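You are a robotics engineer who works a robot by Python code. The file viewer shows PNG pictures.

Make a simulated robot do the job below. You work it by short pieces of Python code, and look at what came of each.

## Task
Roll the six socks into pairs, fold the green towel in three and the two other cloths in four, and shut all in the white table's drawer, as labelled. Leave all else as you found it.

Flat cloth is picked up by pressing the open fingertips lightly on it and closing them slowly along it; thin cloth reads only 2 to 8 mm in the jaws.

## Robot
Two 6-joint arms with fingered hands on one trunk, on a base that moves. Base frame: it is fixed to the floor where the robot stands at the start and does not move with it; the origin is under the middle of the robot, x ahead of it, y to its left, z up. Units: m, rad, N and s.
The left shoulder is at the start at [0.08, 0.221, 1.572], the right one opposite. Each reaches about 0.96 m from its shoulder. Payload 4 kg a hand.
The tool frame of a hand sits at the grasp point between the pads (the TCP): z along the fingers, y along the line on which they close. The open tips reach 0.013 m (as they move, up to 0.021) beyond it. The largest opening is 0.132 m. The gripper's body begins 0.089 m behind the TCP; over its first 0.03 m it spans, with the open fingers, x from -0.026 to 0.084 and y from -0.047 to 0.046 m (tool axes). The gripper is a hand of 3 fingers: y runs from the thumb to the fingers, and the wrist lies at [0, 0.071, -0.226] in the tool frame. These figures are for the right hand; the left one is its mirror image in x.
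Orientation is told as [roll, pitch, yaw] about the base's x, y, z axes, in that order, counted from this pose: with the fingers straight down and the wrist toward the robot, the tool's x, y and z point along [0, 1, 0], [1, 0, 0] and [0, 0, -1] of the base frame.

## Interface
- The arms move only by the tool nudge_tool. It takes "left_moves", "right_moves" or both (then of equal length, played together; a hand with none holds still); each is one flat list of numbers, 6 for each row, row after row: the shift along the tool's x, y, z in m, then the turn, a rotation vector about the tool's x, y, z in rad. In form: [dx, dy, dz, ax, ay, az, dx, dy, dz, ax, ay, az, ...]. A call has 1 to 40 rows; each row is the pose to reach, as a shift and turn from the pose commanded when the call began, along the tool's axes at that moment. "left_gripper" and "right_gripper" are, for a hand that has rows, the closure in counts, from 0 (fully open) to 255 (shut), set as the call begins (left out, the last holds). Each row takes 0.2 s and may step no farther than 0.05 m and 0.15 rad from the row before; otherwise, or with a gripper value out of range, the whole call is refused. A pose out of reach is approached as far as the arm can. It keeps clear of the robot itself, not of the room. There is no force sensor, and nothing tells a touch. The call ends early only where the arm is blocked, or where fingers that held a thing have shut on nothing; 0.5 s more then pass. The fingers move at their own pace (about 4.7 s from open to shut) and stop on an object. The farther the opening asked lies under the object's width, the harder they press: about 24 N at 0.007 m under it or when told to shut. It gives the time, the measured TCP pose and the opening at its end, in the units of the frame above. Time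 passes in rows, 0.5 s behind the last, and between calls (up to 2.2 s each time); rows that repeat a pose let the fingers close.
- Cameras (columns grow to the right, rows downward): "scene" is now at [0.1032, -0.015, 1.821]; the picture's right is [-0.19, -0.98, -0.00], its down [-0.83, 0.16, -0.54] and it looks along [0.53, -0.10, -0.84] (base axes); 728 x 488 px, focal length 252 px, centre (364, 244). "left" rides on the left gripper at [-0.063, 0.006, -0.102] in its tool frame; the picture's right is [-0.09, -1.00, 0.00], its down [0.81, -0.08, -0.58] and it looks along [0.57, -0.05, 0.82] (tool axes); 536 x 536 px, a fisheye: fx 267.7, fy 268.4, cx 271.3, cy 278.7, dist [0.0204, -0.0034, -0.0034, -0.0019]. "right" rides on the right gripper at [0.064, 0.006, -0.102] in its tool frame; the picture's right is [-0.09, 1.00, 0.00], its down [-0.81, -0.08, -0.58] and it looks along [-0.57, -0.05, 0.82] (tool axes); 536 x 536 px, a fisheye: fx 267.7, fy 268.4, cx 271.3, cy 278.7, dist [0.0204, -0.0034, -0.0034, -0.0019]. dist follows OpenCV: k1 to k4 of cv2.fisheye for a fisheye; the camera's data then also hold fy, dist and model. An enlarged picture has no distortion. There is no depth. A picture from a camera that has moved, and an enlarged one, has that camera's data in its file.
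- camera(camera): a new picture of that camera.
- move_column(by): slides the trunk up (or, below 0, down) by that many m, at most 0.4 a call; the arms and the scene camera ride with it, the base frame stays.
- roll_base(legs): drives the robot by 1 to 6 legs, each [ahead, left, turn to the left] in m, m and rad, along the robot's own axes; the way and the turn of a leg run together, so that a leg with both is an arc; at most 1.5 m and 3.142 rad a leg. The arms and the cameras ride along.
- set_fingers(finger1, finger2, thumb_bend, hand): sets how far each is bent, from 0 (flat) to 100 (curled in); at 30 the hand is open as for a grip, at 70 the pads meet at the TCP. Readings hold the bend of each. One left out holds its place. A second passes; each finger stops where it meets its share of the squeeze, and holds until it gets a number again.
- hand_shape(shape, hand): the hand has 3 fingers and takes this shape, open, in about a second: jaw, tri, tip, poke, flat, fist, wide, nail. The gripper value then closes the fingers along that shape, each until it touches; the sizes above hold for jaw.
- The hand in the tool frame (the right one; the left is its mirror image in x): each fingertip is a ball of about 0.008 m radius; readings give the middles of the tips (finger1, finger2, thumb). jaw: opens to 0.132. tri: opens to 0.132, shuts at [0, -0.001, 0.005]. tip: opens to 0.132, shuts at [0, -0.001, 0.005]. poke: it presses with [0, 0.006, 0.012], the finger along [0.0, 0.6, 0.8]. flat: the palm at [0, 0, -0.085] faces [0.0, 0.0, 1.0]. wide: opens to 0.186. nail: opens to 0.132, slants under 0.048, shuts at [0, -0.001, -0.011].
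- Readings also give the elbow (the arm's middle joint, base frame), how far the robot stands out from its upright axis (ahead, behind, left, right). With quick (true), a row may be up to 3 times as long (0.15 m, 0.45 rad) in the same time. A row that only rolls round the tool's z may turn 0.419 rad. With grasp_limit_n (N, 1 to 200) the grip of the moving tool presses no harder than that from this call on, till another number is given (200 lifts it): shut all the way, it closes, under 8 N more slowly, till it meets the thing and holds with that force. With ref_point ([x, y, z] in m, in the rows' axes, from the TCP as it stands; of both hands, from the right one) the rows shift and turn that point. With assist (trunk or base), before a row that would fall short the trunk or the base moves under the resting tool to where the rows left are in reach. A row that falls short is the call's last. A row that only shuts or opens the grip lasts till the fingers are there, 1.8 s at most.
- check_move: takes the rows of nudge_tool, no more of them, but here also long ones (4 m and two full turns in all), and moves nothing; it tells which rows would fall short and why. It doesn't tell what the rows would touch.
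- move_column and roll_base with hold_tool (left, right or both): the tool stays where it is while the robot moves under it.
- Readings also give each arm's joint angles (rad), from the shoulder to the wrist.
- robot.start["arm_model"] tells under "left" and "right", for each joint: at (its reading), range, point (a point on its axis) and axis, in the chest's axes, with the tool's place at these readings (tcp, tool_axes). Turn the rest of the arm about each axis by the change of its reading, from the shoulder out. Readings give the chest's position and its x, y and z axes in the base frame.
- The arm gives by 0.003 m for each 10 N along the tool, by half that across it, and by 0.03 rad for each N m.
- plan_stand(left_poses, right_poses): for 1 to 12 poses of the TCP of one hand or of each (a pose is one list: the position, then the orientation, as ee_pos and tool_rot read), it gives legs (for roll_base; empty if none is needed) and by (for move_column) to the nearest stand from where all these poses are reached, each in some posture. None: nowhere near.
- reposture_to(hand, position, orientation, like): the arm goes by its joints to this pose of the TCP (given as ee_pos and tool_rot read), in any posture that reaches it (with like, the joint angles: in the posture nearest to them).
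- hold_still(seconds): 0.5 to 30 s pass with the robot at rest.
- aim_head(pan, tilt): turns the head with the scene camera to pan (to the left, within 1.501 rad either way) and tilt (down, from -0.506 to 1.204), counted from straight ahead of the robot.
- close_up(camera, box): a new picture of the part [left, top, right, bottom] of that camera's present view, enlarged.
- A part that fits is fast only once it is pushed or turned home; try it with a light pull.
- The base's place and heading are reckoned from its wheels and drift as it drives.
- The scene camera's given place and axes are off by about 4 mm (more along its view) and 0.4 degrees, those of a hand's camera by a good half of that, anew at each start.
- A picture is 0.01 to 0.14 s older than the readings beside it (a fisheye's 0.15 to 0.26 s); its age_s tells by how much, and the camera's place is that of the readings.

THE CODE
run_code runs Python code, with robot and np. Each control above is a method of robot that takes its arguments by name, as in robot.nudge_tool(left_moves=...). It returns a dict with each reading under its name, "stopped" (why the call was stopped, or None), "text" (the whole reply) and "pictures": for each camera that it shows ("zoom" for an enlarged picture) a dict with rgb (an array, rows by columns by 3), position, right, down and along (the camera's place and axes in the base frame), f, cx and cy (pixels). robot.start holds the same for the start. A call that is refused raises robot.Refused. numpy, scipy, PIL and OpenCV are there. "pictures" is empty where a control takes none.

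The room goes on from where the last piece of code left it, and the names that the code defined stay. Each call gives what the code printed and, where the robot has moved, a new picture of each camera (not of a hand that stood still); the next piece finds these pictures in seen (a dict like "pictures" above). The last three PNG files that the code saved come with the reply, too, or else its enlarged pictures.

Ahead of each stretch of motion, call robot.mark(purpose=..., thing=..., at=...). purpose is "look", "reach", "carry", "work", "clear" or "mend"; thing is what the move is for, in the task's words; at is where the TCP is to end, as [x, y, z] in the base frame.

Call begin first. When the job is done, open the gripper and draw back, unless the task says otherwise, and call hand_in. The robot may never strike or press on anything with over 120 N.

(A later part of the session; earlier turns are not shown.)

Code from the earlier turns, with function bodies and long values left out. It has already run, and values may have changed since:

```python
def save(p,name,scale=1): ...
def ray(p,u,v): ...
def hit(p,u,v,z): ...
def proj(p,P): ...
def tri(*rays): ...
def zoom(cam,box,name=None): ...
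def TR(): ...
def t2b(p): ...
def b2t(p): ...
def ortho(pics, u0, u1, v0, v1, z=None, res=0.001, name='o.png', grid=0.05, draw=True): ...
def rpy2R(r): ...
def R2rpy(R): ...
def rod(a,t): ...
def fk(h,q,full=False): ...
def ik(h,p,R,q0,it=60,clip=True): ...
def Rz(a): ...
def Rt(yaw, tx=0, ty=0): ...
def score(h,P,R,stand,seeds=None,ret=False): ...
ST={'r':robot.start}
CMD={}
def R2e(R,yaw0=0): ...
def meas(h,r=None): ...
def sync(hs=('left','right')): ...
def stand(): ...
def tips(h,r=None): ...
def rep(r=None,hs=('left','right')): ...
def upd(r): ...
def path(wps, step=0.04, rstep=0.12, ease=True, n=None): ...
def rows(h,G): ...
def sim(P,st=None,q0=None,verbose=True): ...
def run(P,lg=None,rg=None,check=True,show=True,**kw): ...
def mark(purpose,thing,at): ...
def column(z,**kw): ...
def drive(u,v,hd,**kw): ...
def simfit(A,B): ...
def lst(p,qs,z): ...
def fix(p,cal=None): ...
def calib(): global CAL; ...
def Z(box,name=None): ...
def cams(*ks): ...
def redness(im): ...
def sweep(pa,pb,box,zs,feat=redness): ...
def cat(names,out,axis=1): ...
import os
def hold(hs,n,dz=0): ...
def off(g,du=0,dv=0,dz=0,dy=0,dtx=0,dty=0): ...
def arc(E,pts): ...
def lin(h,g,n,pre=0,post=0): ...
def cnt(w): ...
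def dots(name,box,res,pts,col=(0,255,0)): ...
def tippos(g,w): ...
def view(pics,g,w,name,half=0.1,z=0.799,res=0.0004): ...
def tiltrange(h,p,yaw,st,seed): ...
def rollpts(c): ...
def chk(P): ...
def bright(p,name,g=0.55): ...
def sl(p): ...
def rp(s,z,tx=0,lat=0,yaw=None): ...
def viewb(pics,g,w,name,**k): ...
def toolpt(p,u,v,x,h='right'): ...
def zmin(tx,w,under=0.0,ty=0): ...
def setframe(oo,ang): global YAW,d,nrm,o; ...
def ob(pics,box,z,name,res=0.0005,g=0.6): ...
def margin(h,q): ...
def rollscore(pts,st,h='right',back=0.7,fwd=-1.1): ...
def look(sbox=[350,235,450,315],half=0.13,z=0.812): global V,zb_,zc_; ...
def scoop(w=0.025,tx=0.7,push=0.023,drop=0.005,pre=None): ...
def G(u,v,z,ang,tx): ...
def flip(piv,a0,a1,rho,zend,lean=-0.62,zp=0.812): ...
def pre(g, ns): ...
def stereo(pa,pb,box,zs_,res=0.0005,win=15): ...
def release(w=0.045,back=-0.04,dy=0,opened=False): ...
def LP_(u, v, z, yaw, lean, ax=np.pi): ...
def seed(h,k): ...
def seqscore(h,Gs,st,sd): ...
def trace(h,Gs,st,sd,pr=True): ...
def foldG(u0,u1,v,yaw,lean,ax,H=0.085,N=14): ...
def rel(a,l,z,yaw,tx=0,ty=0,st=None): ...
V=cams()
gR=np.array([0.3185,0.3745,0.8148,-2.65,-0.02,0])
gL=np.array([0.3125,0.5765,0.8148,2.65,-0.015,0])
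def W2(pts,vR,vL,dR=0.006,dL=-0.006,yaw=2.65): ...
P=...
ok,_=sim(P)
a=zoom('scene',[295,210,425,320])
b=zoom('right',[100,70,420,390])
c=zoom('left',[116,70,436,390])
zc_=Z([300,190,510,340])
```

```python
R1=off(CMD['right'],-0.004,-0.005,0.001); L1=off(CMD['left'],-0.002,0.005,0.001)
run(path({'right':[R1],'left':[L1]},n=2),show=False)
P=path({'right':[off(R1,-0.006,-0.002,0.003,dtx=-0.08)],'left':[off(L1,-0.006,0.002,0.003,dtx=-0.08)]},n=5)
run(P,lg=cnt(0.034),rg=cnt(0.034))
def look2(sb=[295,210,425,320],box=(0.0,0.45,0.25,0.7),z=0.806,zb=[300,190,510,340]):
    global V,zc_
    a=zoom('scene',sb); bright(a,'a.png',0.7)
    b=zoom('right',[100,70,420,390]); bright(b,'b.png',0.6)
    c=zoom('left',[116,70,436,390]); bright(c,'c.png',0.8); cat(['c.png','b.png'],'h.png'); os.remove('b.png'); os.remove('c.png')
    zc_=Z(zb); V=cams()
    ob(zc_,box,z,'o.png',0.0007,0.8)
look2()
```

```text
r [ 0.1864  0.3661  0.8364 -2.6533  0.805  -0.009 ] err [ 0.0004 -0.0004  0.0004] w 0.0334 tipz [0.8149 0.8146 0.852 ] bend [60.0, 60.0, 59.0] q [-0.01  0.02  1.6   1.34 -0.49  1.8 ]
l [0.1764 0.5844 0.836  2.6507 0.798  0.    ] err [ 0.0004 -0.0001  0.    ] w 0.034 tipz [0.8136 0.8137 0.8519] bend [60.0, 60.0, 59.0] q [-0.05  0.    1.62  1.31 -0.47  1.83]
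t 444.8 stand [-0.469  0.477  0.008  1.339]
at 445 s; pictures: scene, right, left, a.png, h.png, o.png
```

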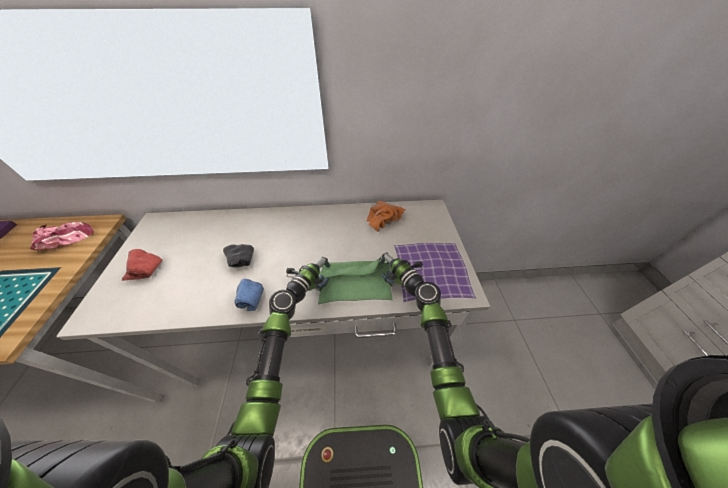

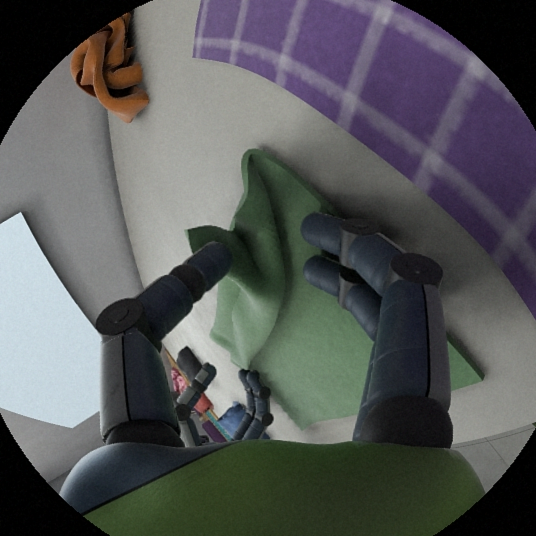

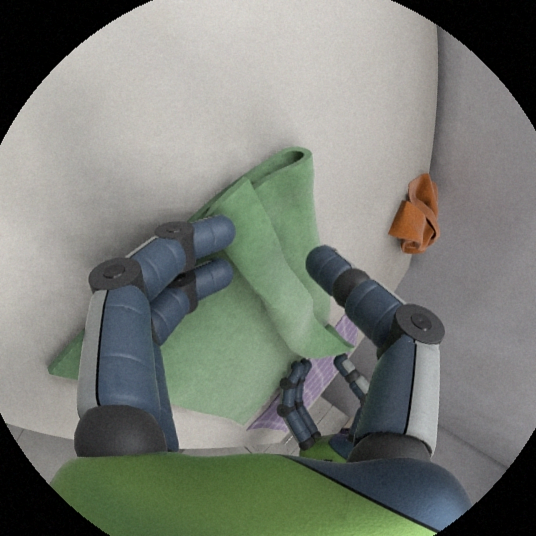

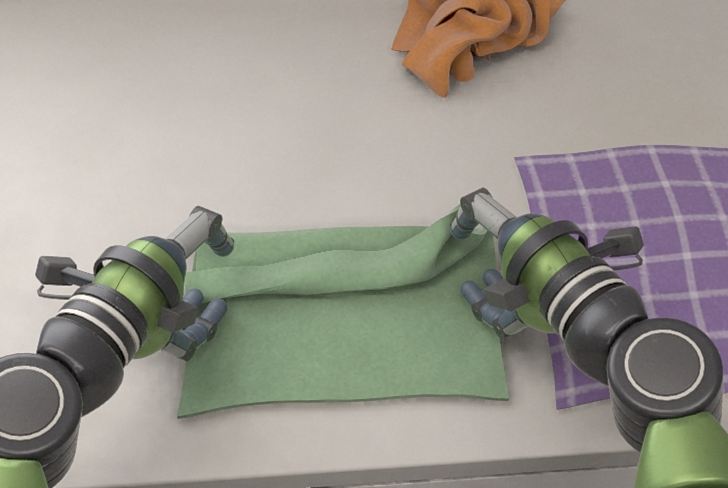

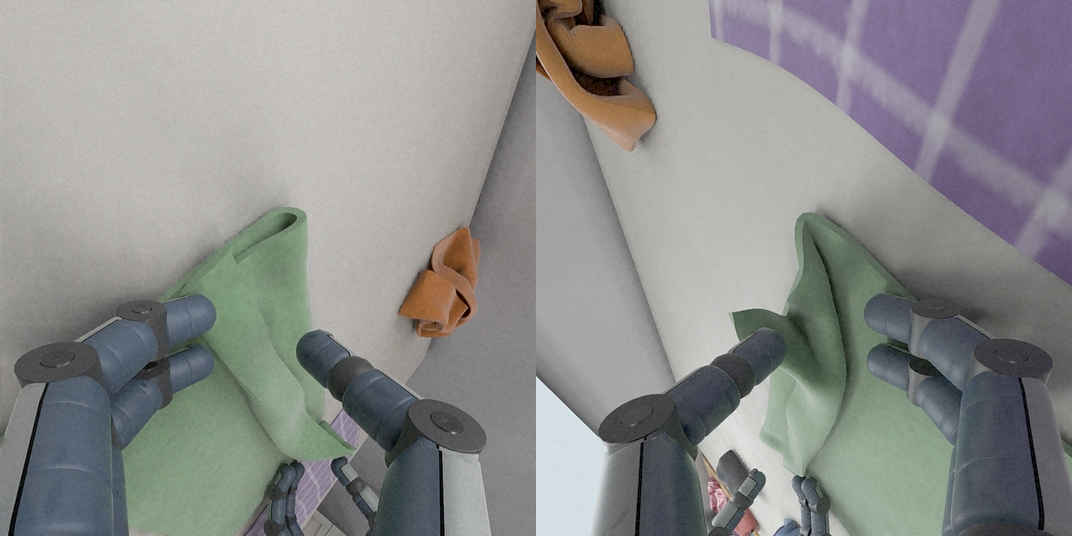

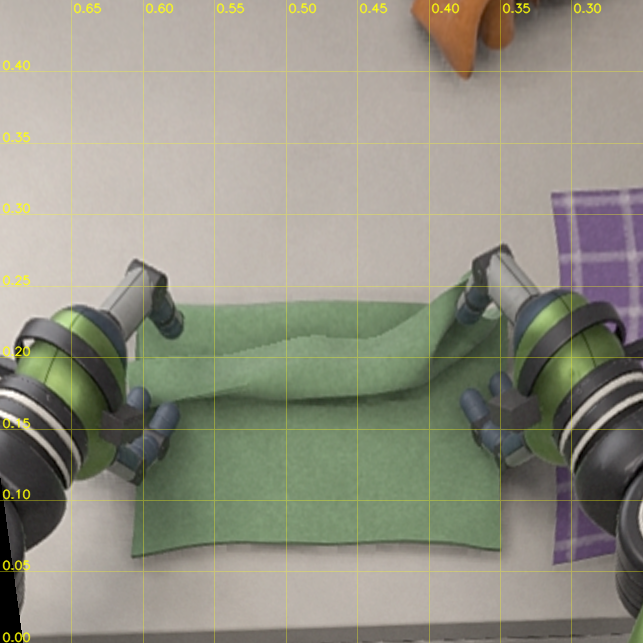

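```python
b=zoom('right',[170,190,310,330]); bright(b,'b.png',0.5)
c=zoom('left',[190,130,340,280]); bright(c,'c.png',0.8)
d_=zoom('left',[270,280,380,390]); bright(d_,'d.png',0.8); cat(['c.png','d.png'],'h.png'); os.remove('c.png'); os.remove('d.png')
a=zoom('scene',[310,248,400,292]); bright(a,'a.png',0.7)
print(tips('right',ST['r']),tips('left',ST['r']))
```

```text
[[0.1812 0.3496 0.8149]
 [0.1683 0.3706 0.8146]
 [0.2047 0.3765 0.852 ]] [[0.1698 0.6013 0.8136]
 [0.1594 0.5803 0.8137]
 [0.196  0.5745 0.8519]]
at 445 s; pictures: b.png, h.png, a.png
```

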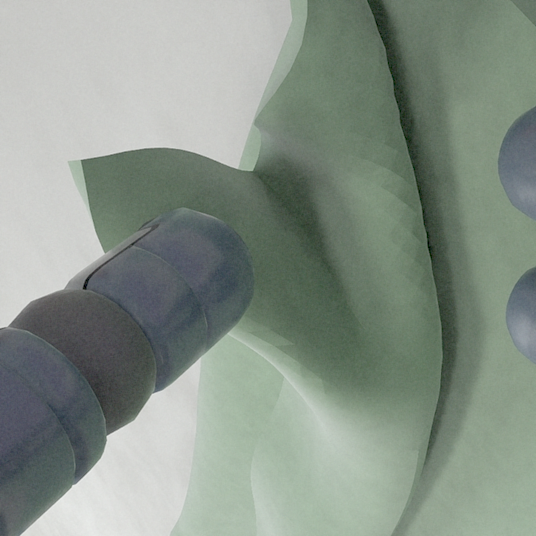

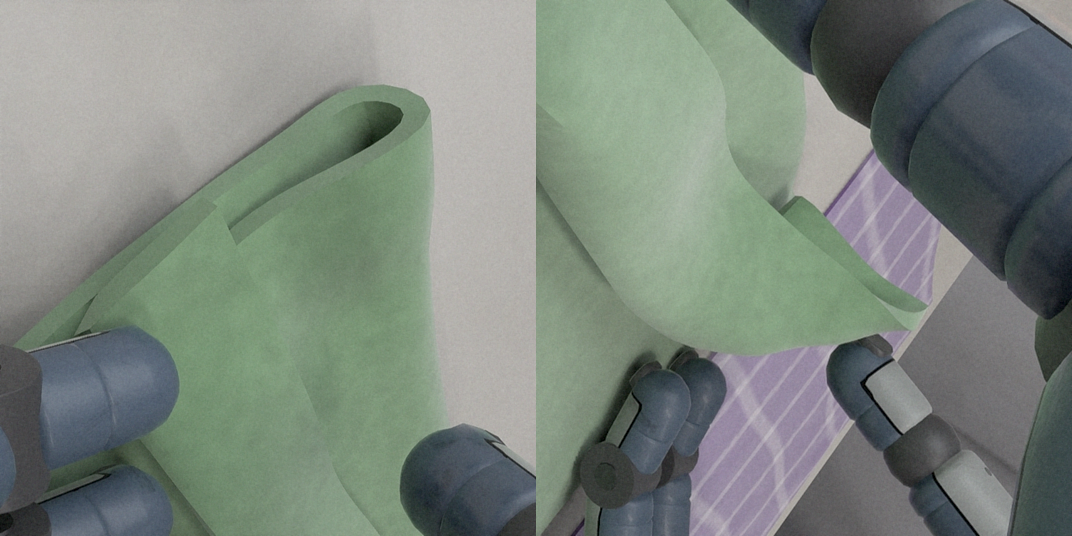

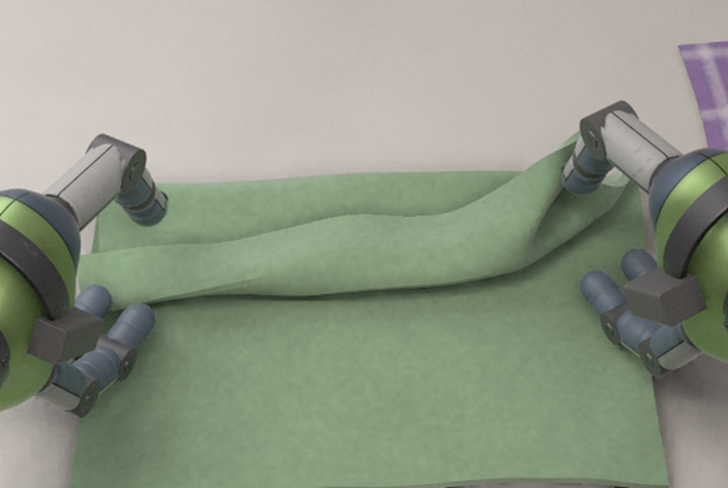

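```python
R0=CMD['right'].copy(); L0=CMD['left'].copy()
RE=np.array([0.140,0.357,0.832,-2.65,0.25,0]); LE=np.array([0.222,0.552,0.86,1.75,0,0])
P=path({'right':[off(R0,-0.022,-0.004,0.004,dtx=-0.12),RE],'left':[off(L0,-0.004,0.0,0.035,dtx=-0.25,dy=-0.1),LE]},step=0.012,rstep=0.12); ok,_=sim(P); print(ok,chk(P))
mark('mend','green towel: turn the hem forward',RE)
run(P,lg=cnt(0.055))
look2()
```

```text
Traceback (most recent call last):
  File "code134", line 3, in <module>
    P=path({'right':[off(R0,-0.022,-0.004,0.004,dtx=-0.12),RE],'left':[off(L0,-0.004,0.0,0.035,dtx=-0.25,dy=-0.1),LE]},step=0.012,rstep=0.12); ok,_=sim(P); print(ok,chk(P))
                                                                                                                                                    ~~~^^^
  File "code14", line 47, in sim
    A=np.array(r['chest axes']).T; c0=np.array(r['chest position']); p=A.T@(t2b(g[:3])-c0); R=A.T@TR()@Rt(*g[3:]); cz=c0[2]
                                                                                                       ~~^^^^^^^^
  File "code8", line 5, in Rt
    return Rz(yaw)@R0@rod(np.array([1.,0,0]),tx)@rod(np.array([0,1.,0]),ty)
           ~~~~~~~^~~
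ValueError: matmul: Input operand 1 has a mismatch in its core dimension 0, with gufunc signature (n?,k),(k,m?)->(n?,m?) (size 6 is different from 3)
at 445 s; pictures: none, as the robot has not moved
```

```python
R0=np.array([[0,1,0],[1,0,0],[0,0,-1.]])
print(meas('right').round(3),CMD['right'].round(3)); assert np.abs(meas('right')-CMD['right']).max()<0.02
cR=CMD['right'].copy(); cL=CMD['left'].copy()
RE=np.array([0.140,0.357,0.832,-2.65,0.25,0]); LE=np.array([0.222,0.552,0.86,1.75,0,0])
P=path({'right':[off(cR,-0.022,-0.004,0.004,dtx=-0.12),RE],'left':[off(cL,-0.004,0.0,0.035,dtx=-0.25,dy=-0.1),LE]},step=0.012,rstep=0.12); ok,_=sim(P); print(ok,chk(P))
mark('mend','green towel: turn the hem forward',RE)
run(P,lg=cnt(0.055))
look2()
```

```text
[ 0.186  0.366  0.836 -2.653  0.805 -0.009] [ 0.186  0.366  0.836 -2.65   0.8    0.   ]
 sim right rows 13 margin,row,joint (np.float64(0.32), 12, 5) max dq 0.14 lowest elbow/wrist 0.948  [] end [-0.09  0.13  1.73  0.39 -0.99  2.68]
 sim left rows 13 margin,row,joint (np.float64(0.44), 0, 1) max dq 0.19 lowest elbow/wrist 0.958  [] end [-0.14  0.68  1.05  0.66 -1.49  1.91]
True True
r [ 0.1401  0.3574  0.8325 -2.6483  0.25   -0.    ] err [0.0001 0.0004 0.0005] w 0.0334 tipz [0.8208 0.8212 0.8346] bend [60.0, 60.0, 59.0] q [-0.09  0.12  1.75  0.39 -0.99  2.68]
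l [ 0.2224  0.5518  0.8604  1.7467 -0.002  -0.002 ] err [ 0.0004 -0.0002  0.0004] w 0.0547 tipz [0.8555 0.8552 0.8559] bend [53.0, 53.0, 53.0] q [-0.14  0.66  1.08  0.66 -1.51  1.91]
t 448.0 stand [-0.469  0.477  0.008  1.339]
at 448 s; pictures: scene, right, left, a.png, h.png, o.png
```

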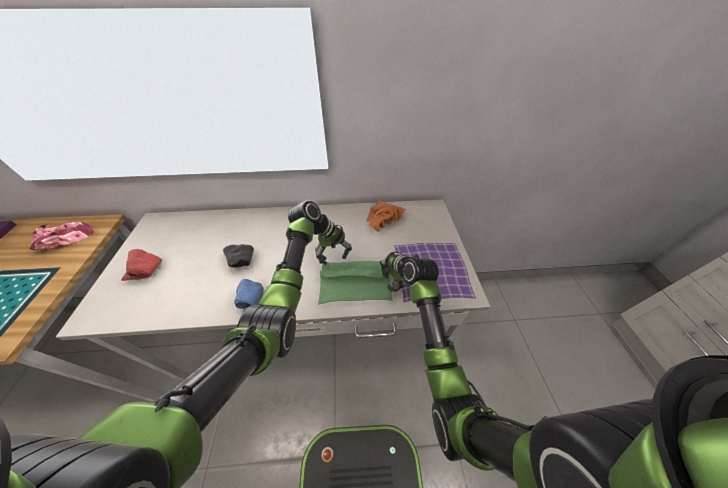

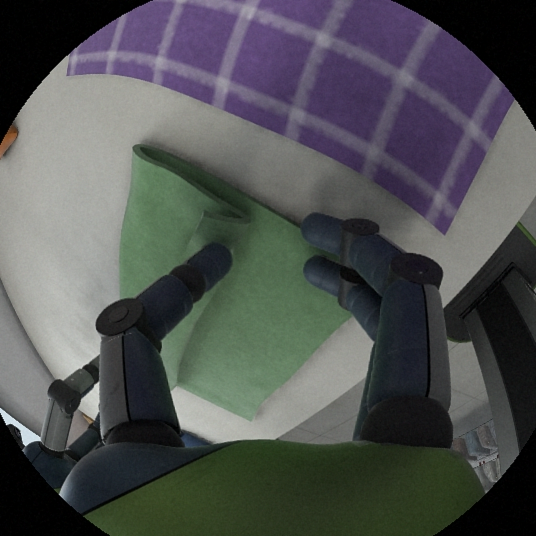

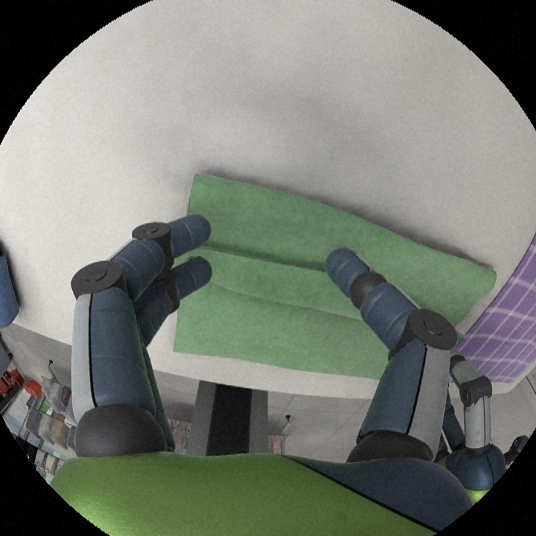

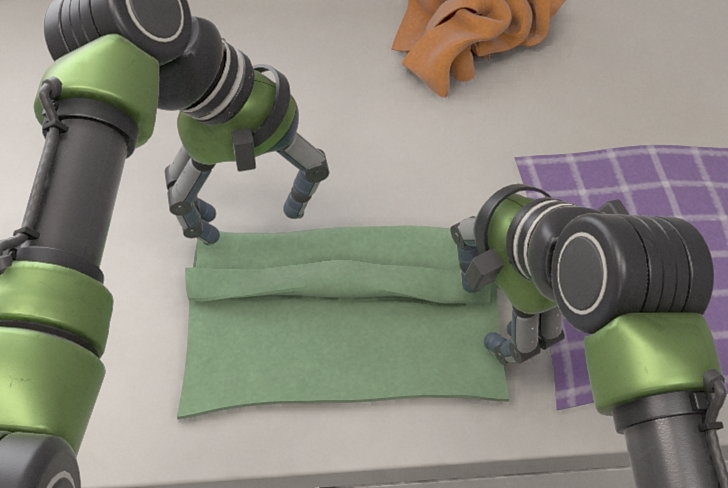

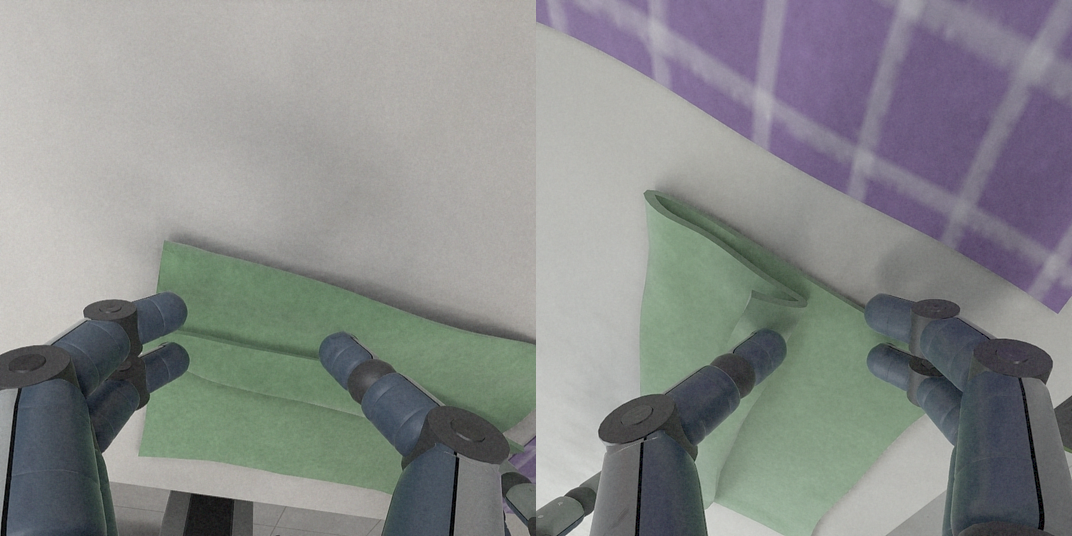

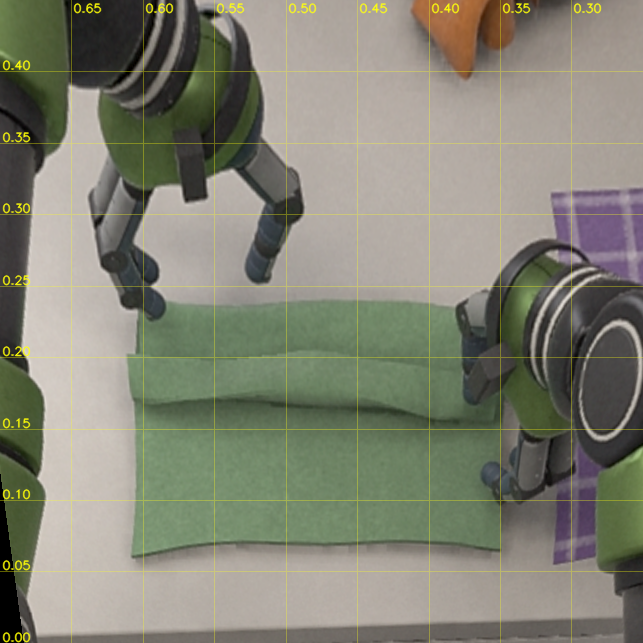

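```python
def PP(h,u,v,zc,hd,lean,w,ax=None):
    # midpoint of thumb and finger2 ball centres at (u,v,zc), their line level at heading hd (thumb->finger), leant about that line toward heading ax
    y=w/2+0.008; s=-1 if h=='right' else 1; dl=np.arctan2(0.012,2*y); yaw=hd-s*dl
    if ax is None: ax=hd+s*np.pi/2
    k=np.cross([0,0,1.],[np.cos(ax),np.sin(ax),0]); R=rod(k,lean)@Rt(yaw)
    return np.r_[np.array([u,v,zc])-R@np.array([s*0.006,0,0.005]),R2e(R,yaw)]
def tp(h,g,w):
    y=w/2+0.008; s=1 if h=='right' else -1
    return g[:3]+np.array([[s*0.012,y,0.005],[-s*0.012,y,0.005],[0,-y,0.005]])@Rt(*g[3:]).T
w=0.048; zc=0.8163
A={h:(lambda u,z,h=h:PP(h,u,0.398 if h=='right' else 0.557,z,-np.pi/2 if h=='right' else np.pi/2,0.4,w)) for h in('left','right')}
print(tp('right',A['right'](0.218,zc),w).round(4),tp('left',A['left'](0.218,zc),w).round(4))
cR=CMD['right'].copy()
P=path({'right':[off(cR,0.015,0.008,0.028,dy=0.25),A['right'](0.205,0.86),A['right'](0.220,0.835),A['right'](0.218,zc)],
        'left':[0.7*CMD['left']+0.3*A['left'](0.22,0.85),0.2*CMD['left']+0.8*A['left'](0.22,0.85),A['left'](0.220,0.835),A['left'](0.218,zc)]},step=0.015,rstep=0.13); ok,_=sim(P); print(ok,chk(P))
mark('mend','green towel: turn the hem forward',A['right'](0.135,zc))
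run(P,lg=cnt(w),rg=cnt(w))
P=path({h:[A[h](0.180,zc)] for h in A},step=0.008); run(P)
look2()
```

```text
[[0.2397 0.3699 0.8255]
 [0.218  0.3654 0.8163]
 [0.218  0.4306 0.8163]] [[0.2397 0.5851 0.8255]
 [0.218  0.5896 0.8163]
 [0.218  0.5244 0.8163]]
 sim right rows 16 margin,row,joint (np.float64(0.38), 0, 5) max dq 0.12 lowest elbow/wrist 0.974  [] end [-0.12  0.45  1.29  0.65 -1.43  1.38]
 sim left rows 16 margin,row,joint (np.float64(0.5), 1, 4) max dq 0.08 lowest elbow/wrist 1.020  [] end [-0.15  0.46  1.27  0.65 -1.42  1.38]
True True
r [ 0.2222  0.3995  0.8238 -1.3993 -0.073   0.394 ] err [0.0007 0.0004 0.0006] w 0.0475 tipz [0.8247 0.8168 0.8177] bend [55.0, 56.0, 55.0] q [-0.13  0.44  1.3   0.65 -1.43  1.39]
l [ 0.2219  0.5561  0.8236  1.3987 -0.073  -0.394 ] err [0.0004 0.0002 0.0004] w 0.0471 tipz [0.825  0.8156 0.8174] bend [55.0, 55.0, 56.0] q [-0.14  0.45  1.29  0.65 -1.42  1.39]
t 451.9 stand [-0.469  0.477  0.008  1.339]
l [ 0.1839  0.5555  0.8234  1.3987 -0.073  -0.394 ] err [ 0.0004 -0.0004  0.0002] w 0.0469 tipz [0.8248 0.8169 0.8172] bend [55.0, 56.0, 56.0] q [-0.16  0.34  1.45  0.64 -1.46  1.43]
r [ 0.1842  0.3997  0.8234 -1.3993 -0.073   0.394 ] err [0.0007 0.0006 0.0002] w 0.0481 tipz [0.8243 0.8164 0.8173] bend [55.0, 56.0, 55.0] q [-0.14  0.34  1.46  0.64 -1.47  1.43]
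t 453.5 stand [-0.469  0.477  0.008  1.339]
at 454 s; pictures: scene, right, left, a.png, h.png, o.png
```

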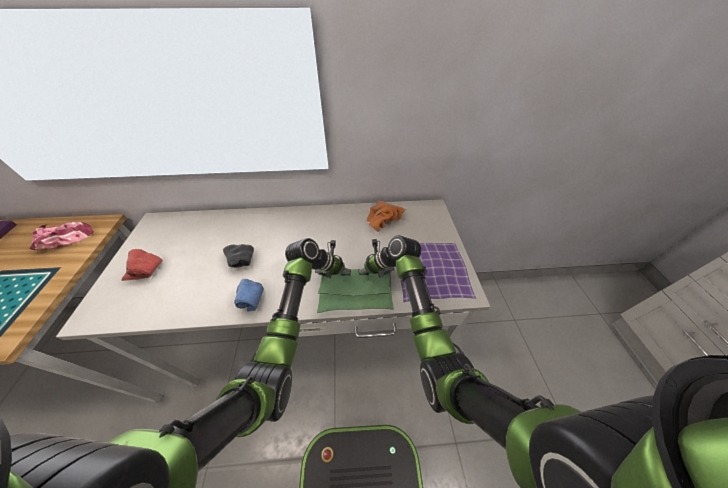

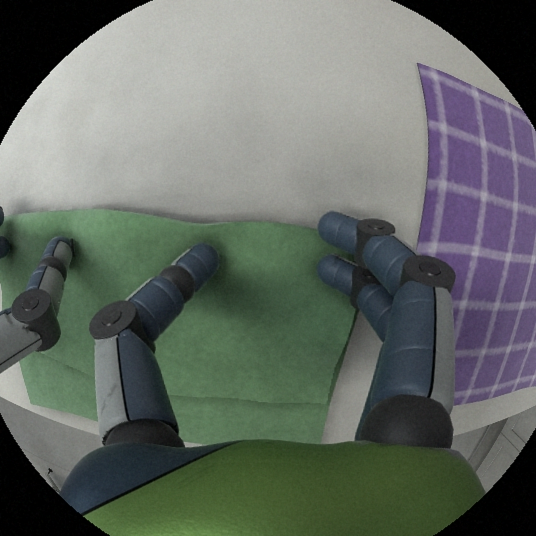

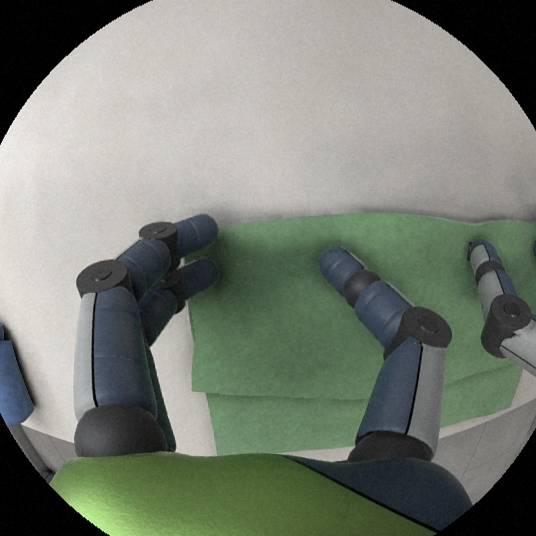

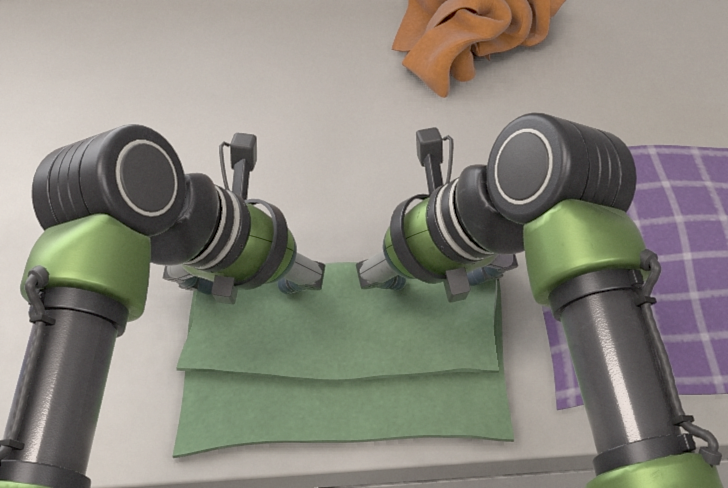

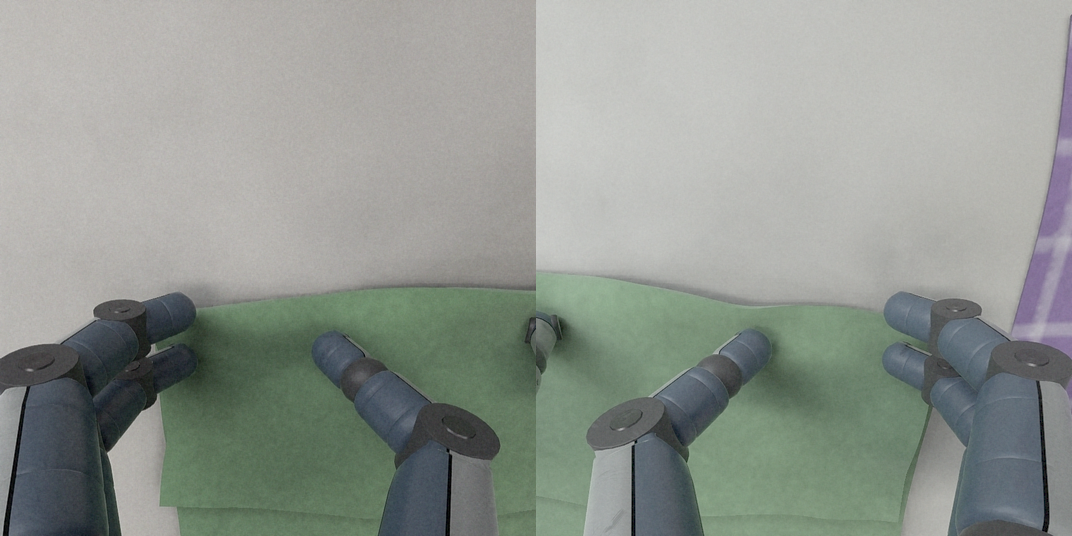

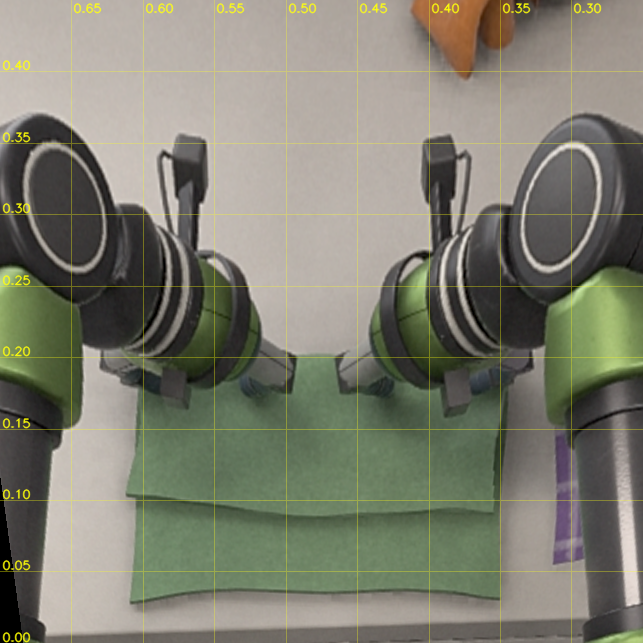

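```python
P=path({h:[A[h](0.222,zc)] for h in A},step=0.012); run(P,show=False)
gR=np.array([0.228,0.385,0.8185,-2.7,-0.12,0]); gL=np.array([0.228,0.572,0.8185,2.7,-0.12,0])
P=path({'right':[off(CMD['right'],0,0,0.025,dy=-0.1),off(gR,dz=0.04)],'left':[off(CMD['left'],0,0,0.025,dy=0.1),off(gL,dz=0.04)]},step=0.02,rstep=0.14); ok,_=sim(P); print(ok,chk(P))
mark('reach','green towel: folded edge',gR)
run({h:P[h][:2] for h in P},show=False)
run({h:P[h][2:] for h in P},lg=cnt(0.024),rg=cnt(0.024))
V=cams()
viewb(V['right'],gR,0.024,'r.png',z=0.807,half=0.09,res=0.00035); view(V['left'],gL,0.024,'l.png',z=0.807,half=0.09,res=0.00035); cat(['l.png','r.png'],'h.png'); os.remove('l.png'); os.remove('r.png')
zc_=Z([300,190,510,340]); ob(zc_,(0.0,0.45,0.25,0.7),0.804,'o.png',0.0007,0.8)
```

```text
sim right rows 12 margin,row,joint (np.float64(0.13), 11, 5) max dq 0.15 lowest elbow/wrist 1.017  [] end [-0.18  0.61  1.18  0.15 -1.23  2.87]
 sim left rows 12 margin,row,joint (np.float64(0.12), 11, 5) max dq 0.15 lowest elbow/wrist 1.019  [] end [-0.19  0.62  1.16  0.14 -1.22  2.88]
True True
r [ 0.2283  0.3851  0.859  -2.6993 -0.117   0.    ] err [0.0003 0.0001 0.0005] w 0.0224 tipz [0.8555 0.8566 0.8526] bend [63.0, 63.0, 63.0] q [-0.18  0.6   1.2   0.15 -1.24  2.88]
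l [ 0.228   0.5722  0.8584  2.6987 -0.12   -0.004 ] err [-0.      0.0002 -0.0001] w 0.0224 tipz [0.8553 0.8552 0.8519] bend [63.0, 63.0, 63.0] q [-0.19  0.61  1.18  0.14 -1.23  2.88]
t 458.5 stand [-0.469  0.477  0.008  1.339]
at 459 s; pictures: scene, right, left, h.png, o.png
```

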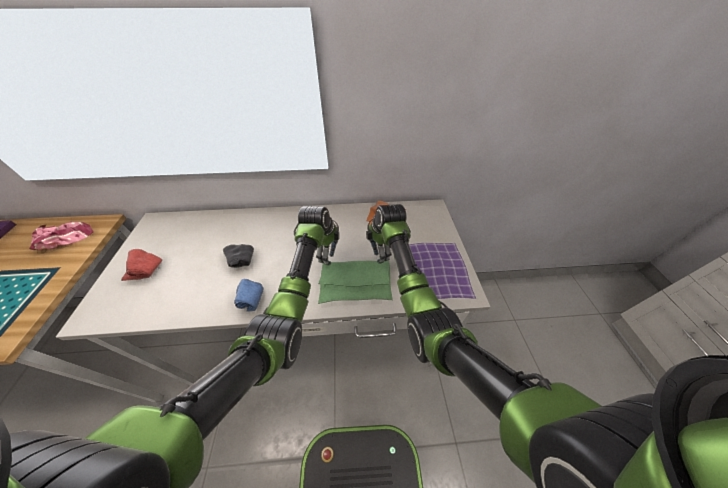

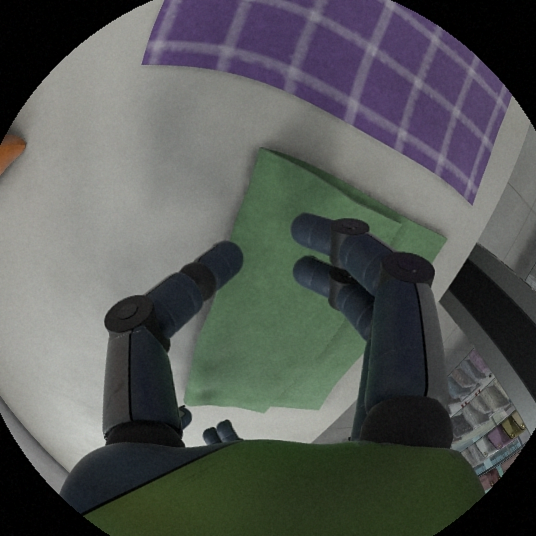

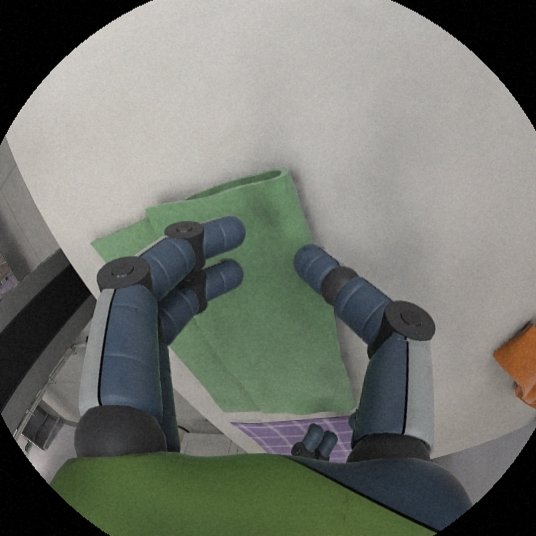

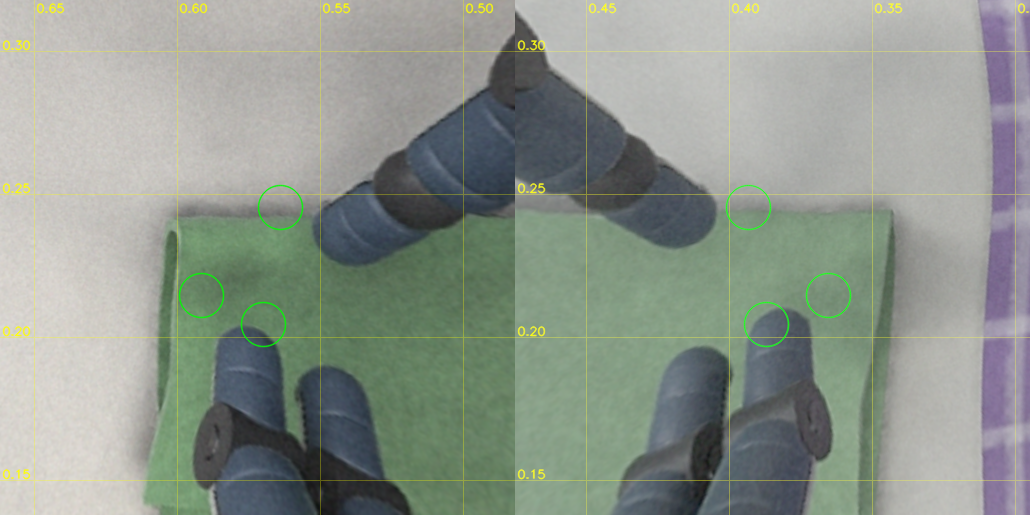

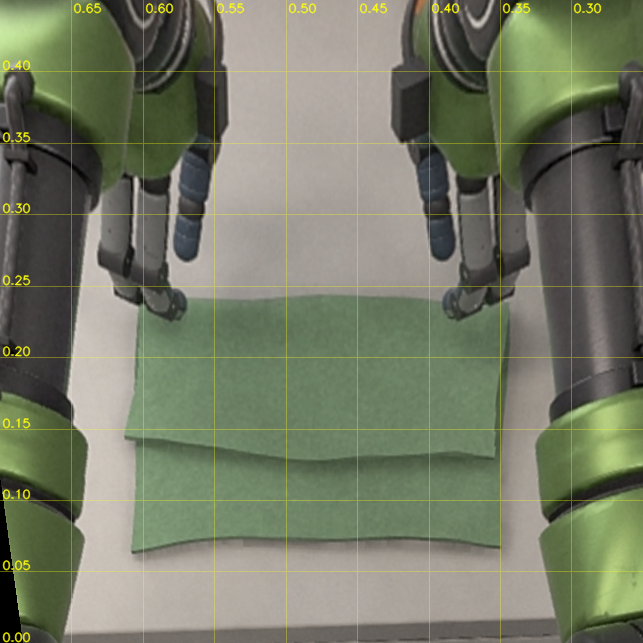

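```python
gR=np.array([0.2315,0.384,0.8172,-2.7,-0.12,0]); gL=np.array([0.230,0.570,0.8172,2.7,-0.12,0])
P=path({'right':[off(gR,0.002,0,0.012),gR],'left':[off(gL,0.002,0,0.012),gL]},step=0.011)
run(P,lg=cnt(0.029),rg=cnt(0.029))
run(hold(['left','right'],1),lg=255,rg=255,grasp_limit_n=10)
mark('work','fold the green towel: second third',(0.09,0.384,0.835))
P=path({'right':[off(gR,-0.002,0,0.02,dtx=0.08),off(gR,-0.014,0,0.045,dtx=0.25)],'left':[off(gL,-0.002,0,0.02,dtx=0.08),off(gL,-0.014,0,0.045,dtx=0.25)]},step=0.012)
run(P)
look2(sb=[295,220,425,325])
```

```text
r [ 0.2322  0.3841  0.8178 -2.6993 -0.117   0.002 ] err [0.0007 0.0001 0.0006] w 0.0281 tipz [0.816 0.815 0.811] bend [61.0, 62.0, 62.0] q [-0.18  0.61  1.07  0.16 -1.12  2.85]
l [ 0.2302  0.5699  0.8178  2.6977 -0.12   -0.005 ] err [ 0.0002 -0.0001  0.0006] w 0.0281 tipz [0.8155 0.815  0.8109] bend [62.0, 61.0, 62.0] q [-0.2   0.61  1.06  0.15 -1.11  2.86]
t 460.1 stand [-0.469  0.477  0.008  1.339]
l [ 0.2302  0.5693  0.8188  2.6977 -0.12   -0.004 ] err [ 0.0002 -0.0007  0.0016] w 0.0004 tipz [0.8153 0.8137 0.8122] bend [69.0, 68.0, 70.0] q [-0.2   0.62  1.05  0.15 -1.11  2.86]
r [ 0.2318  0.3846  0.8196 -2.6993 -0.117   0.002 ] err [0.0003 0.0006 0.0024] w 0.0 tipz [0.8149 0.8156 0.8131] bend [70.0, 69.0, 70.0] q [-0.18  0.61  1.07  0.16 -1.12  2.85]
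t 462.1 stand [-0.469  0.477  0.008  1.339]
r [ 0.2182  0.3842  0.8627 -2.6993  0.131   0.002 ] err [0.0007 0.0002 0.0005] w 0.0 tipz [0.8565 0.8564 0.8578] bend [70.0, 69.0, 70.0] q [-0.16  0.41  1.47  0.23 -1.08  2.83]
l [0.2168 0.5697 0.8621 2.6997 0.133  0.002 ] err [ 0.0008 -0.0003 -0.0001] w 0.0002 tipz [0.8562 0.854  0.8592] bend [70.0, 69.0, 70.0] q [-0.17  0.42  1.46  0.23 -1.08  2.84]
t 464.0 stand [-0.469  0.477  0.008  1.339]
at 464 s; pictures: scene, right, left, a.png, h.png, o.png
```

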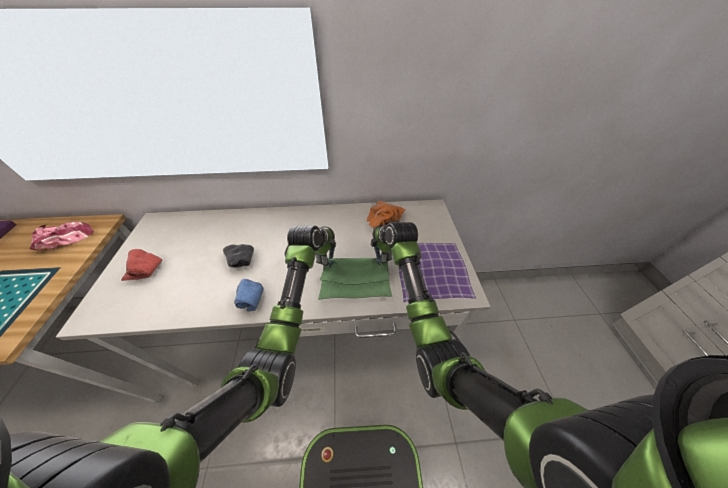

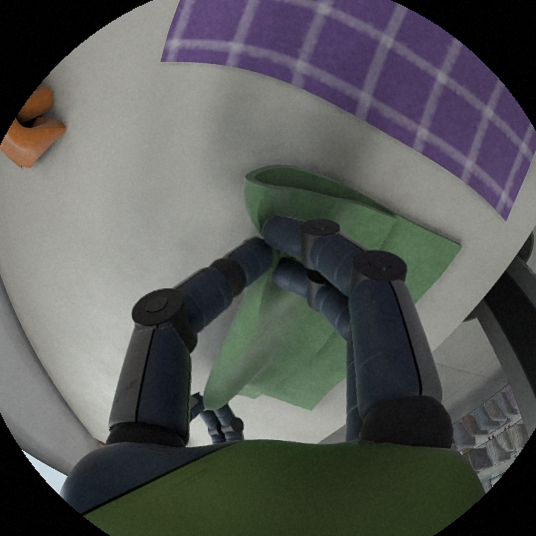

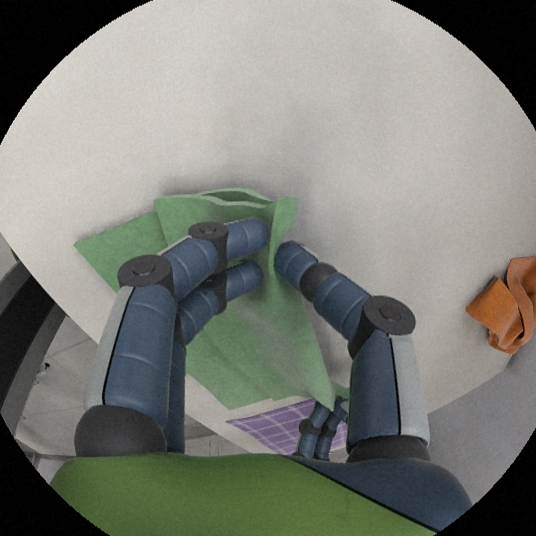

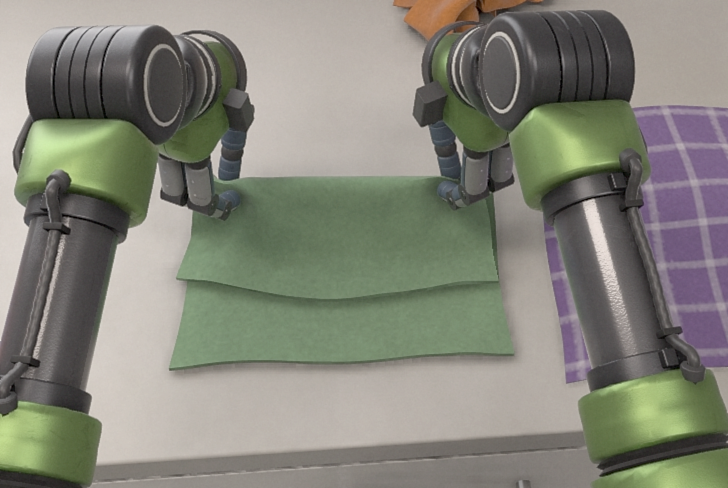

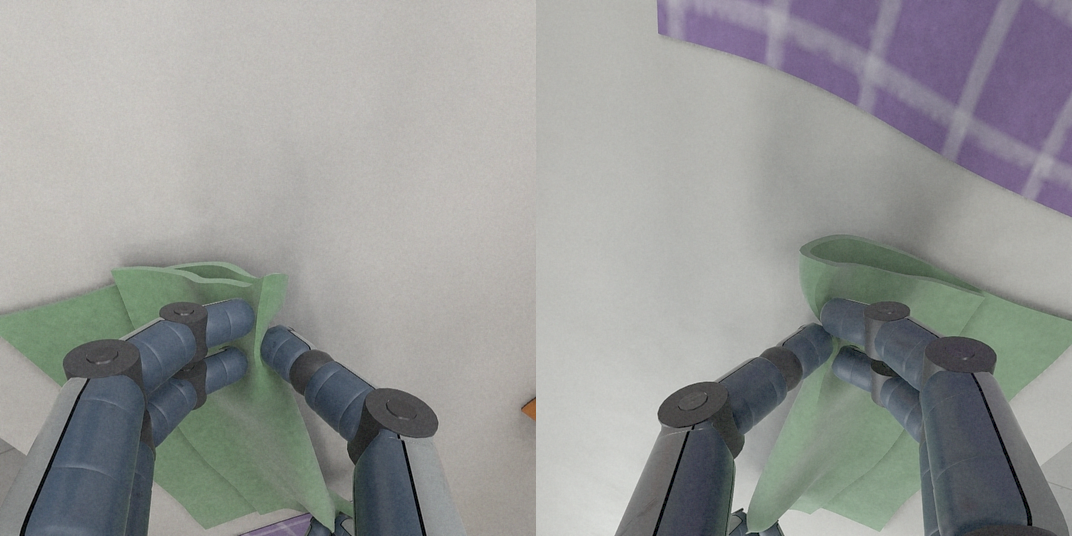

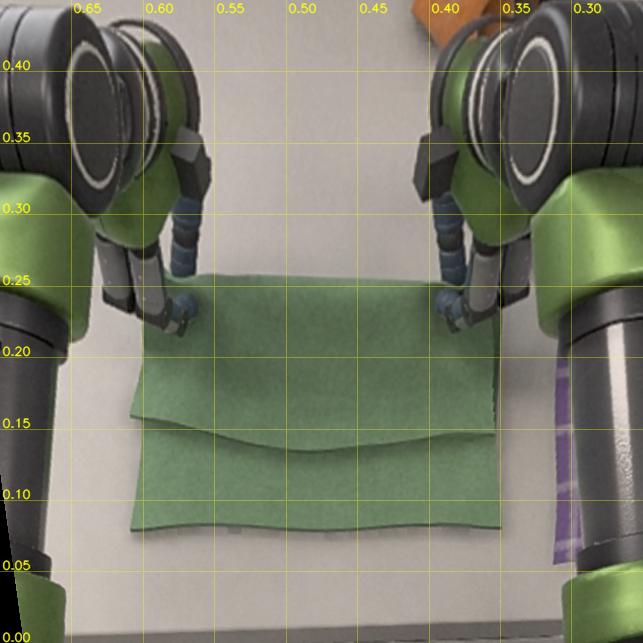

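```python
P=path(W2([(0.196,0.880,0.32),(0.165,0.886,0.5),(0.125,0.868,0.7),(0.102,0.836,0.8)],0.383,0.571,0.001,-0.001,2.68),step=0.014,rstep=0.1); ok,_=sim(P); print(ok,chk(P))
run(P)
look2(sb=[295,230,425,335],z=0.808)
```

```text
sim right rows 12 margin,row,joint (np.float64(0.19), 0, 5) max dq 0.17 lowest elbow/wrist 0.944  [] end [-0.09 -0.2   1.82  1.26 -0.38  1.88]
 sim left rows 12 margin,row,joint (np.float64(0.17), 0, 5) max dq 0.18 lowest elbow/wrist 0.944  [] end [-0.12 -0.2   1.82  1.23 -0.36  1.9 ]
True True
r [ 0.1034  0.3833  0.8359 -2.6833  0.801  -0.005 ] err [ 0.0004  0.0003 -0.0001] w 0.0 tipz [0.8284 0.8274 0.8363] bend [71.0, 70.0, 70.0] q [-0.09 -0.2   1.82  1.26 -0.38  1.88]
l [0.1011 0.5713 0.8358 2.6837 0.799  0.003 ] err [ 0.0001  0.0003 -0.0002] w 0.0 tipz [0.8283 0.8255 0.8399] bend [71.0, 70.0, 70.0] q [-0.12 -0.2   1.82  1.24 -0.36  1.9 ]
t 466.8 stand [-0.469  0.477  0.008  1.339]
at 467 s; pictures: scene, right, left, a.png, h.png, o.png
```

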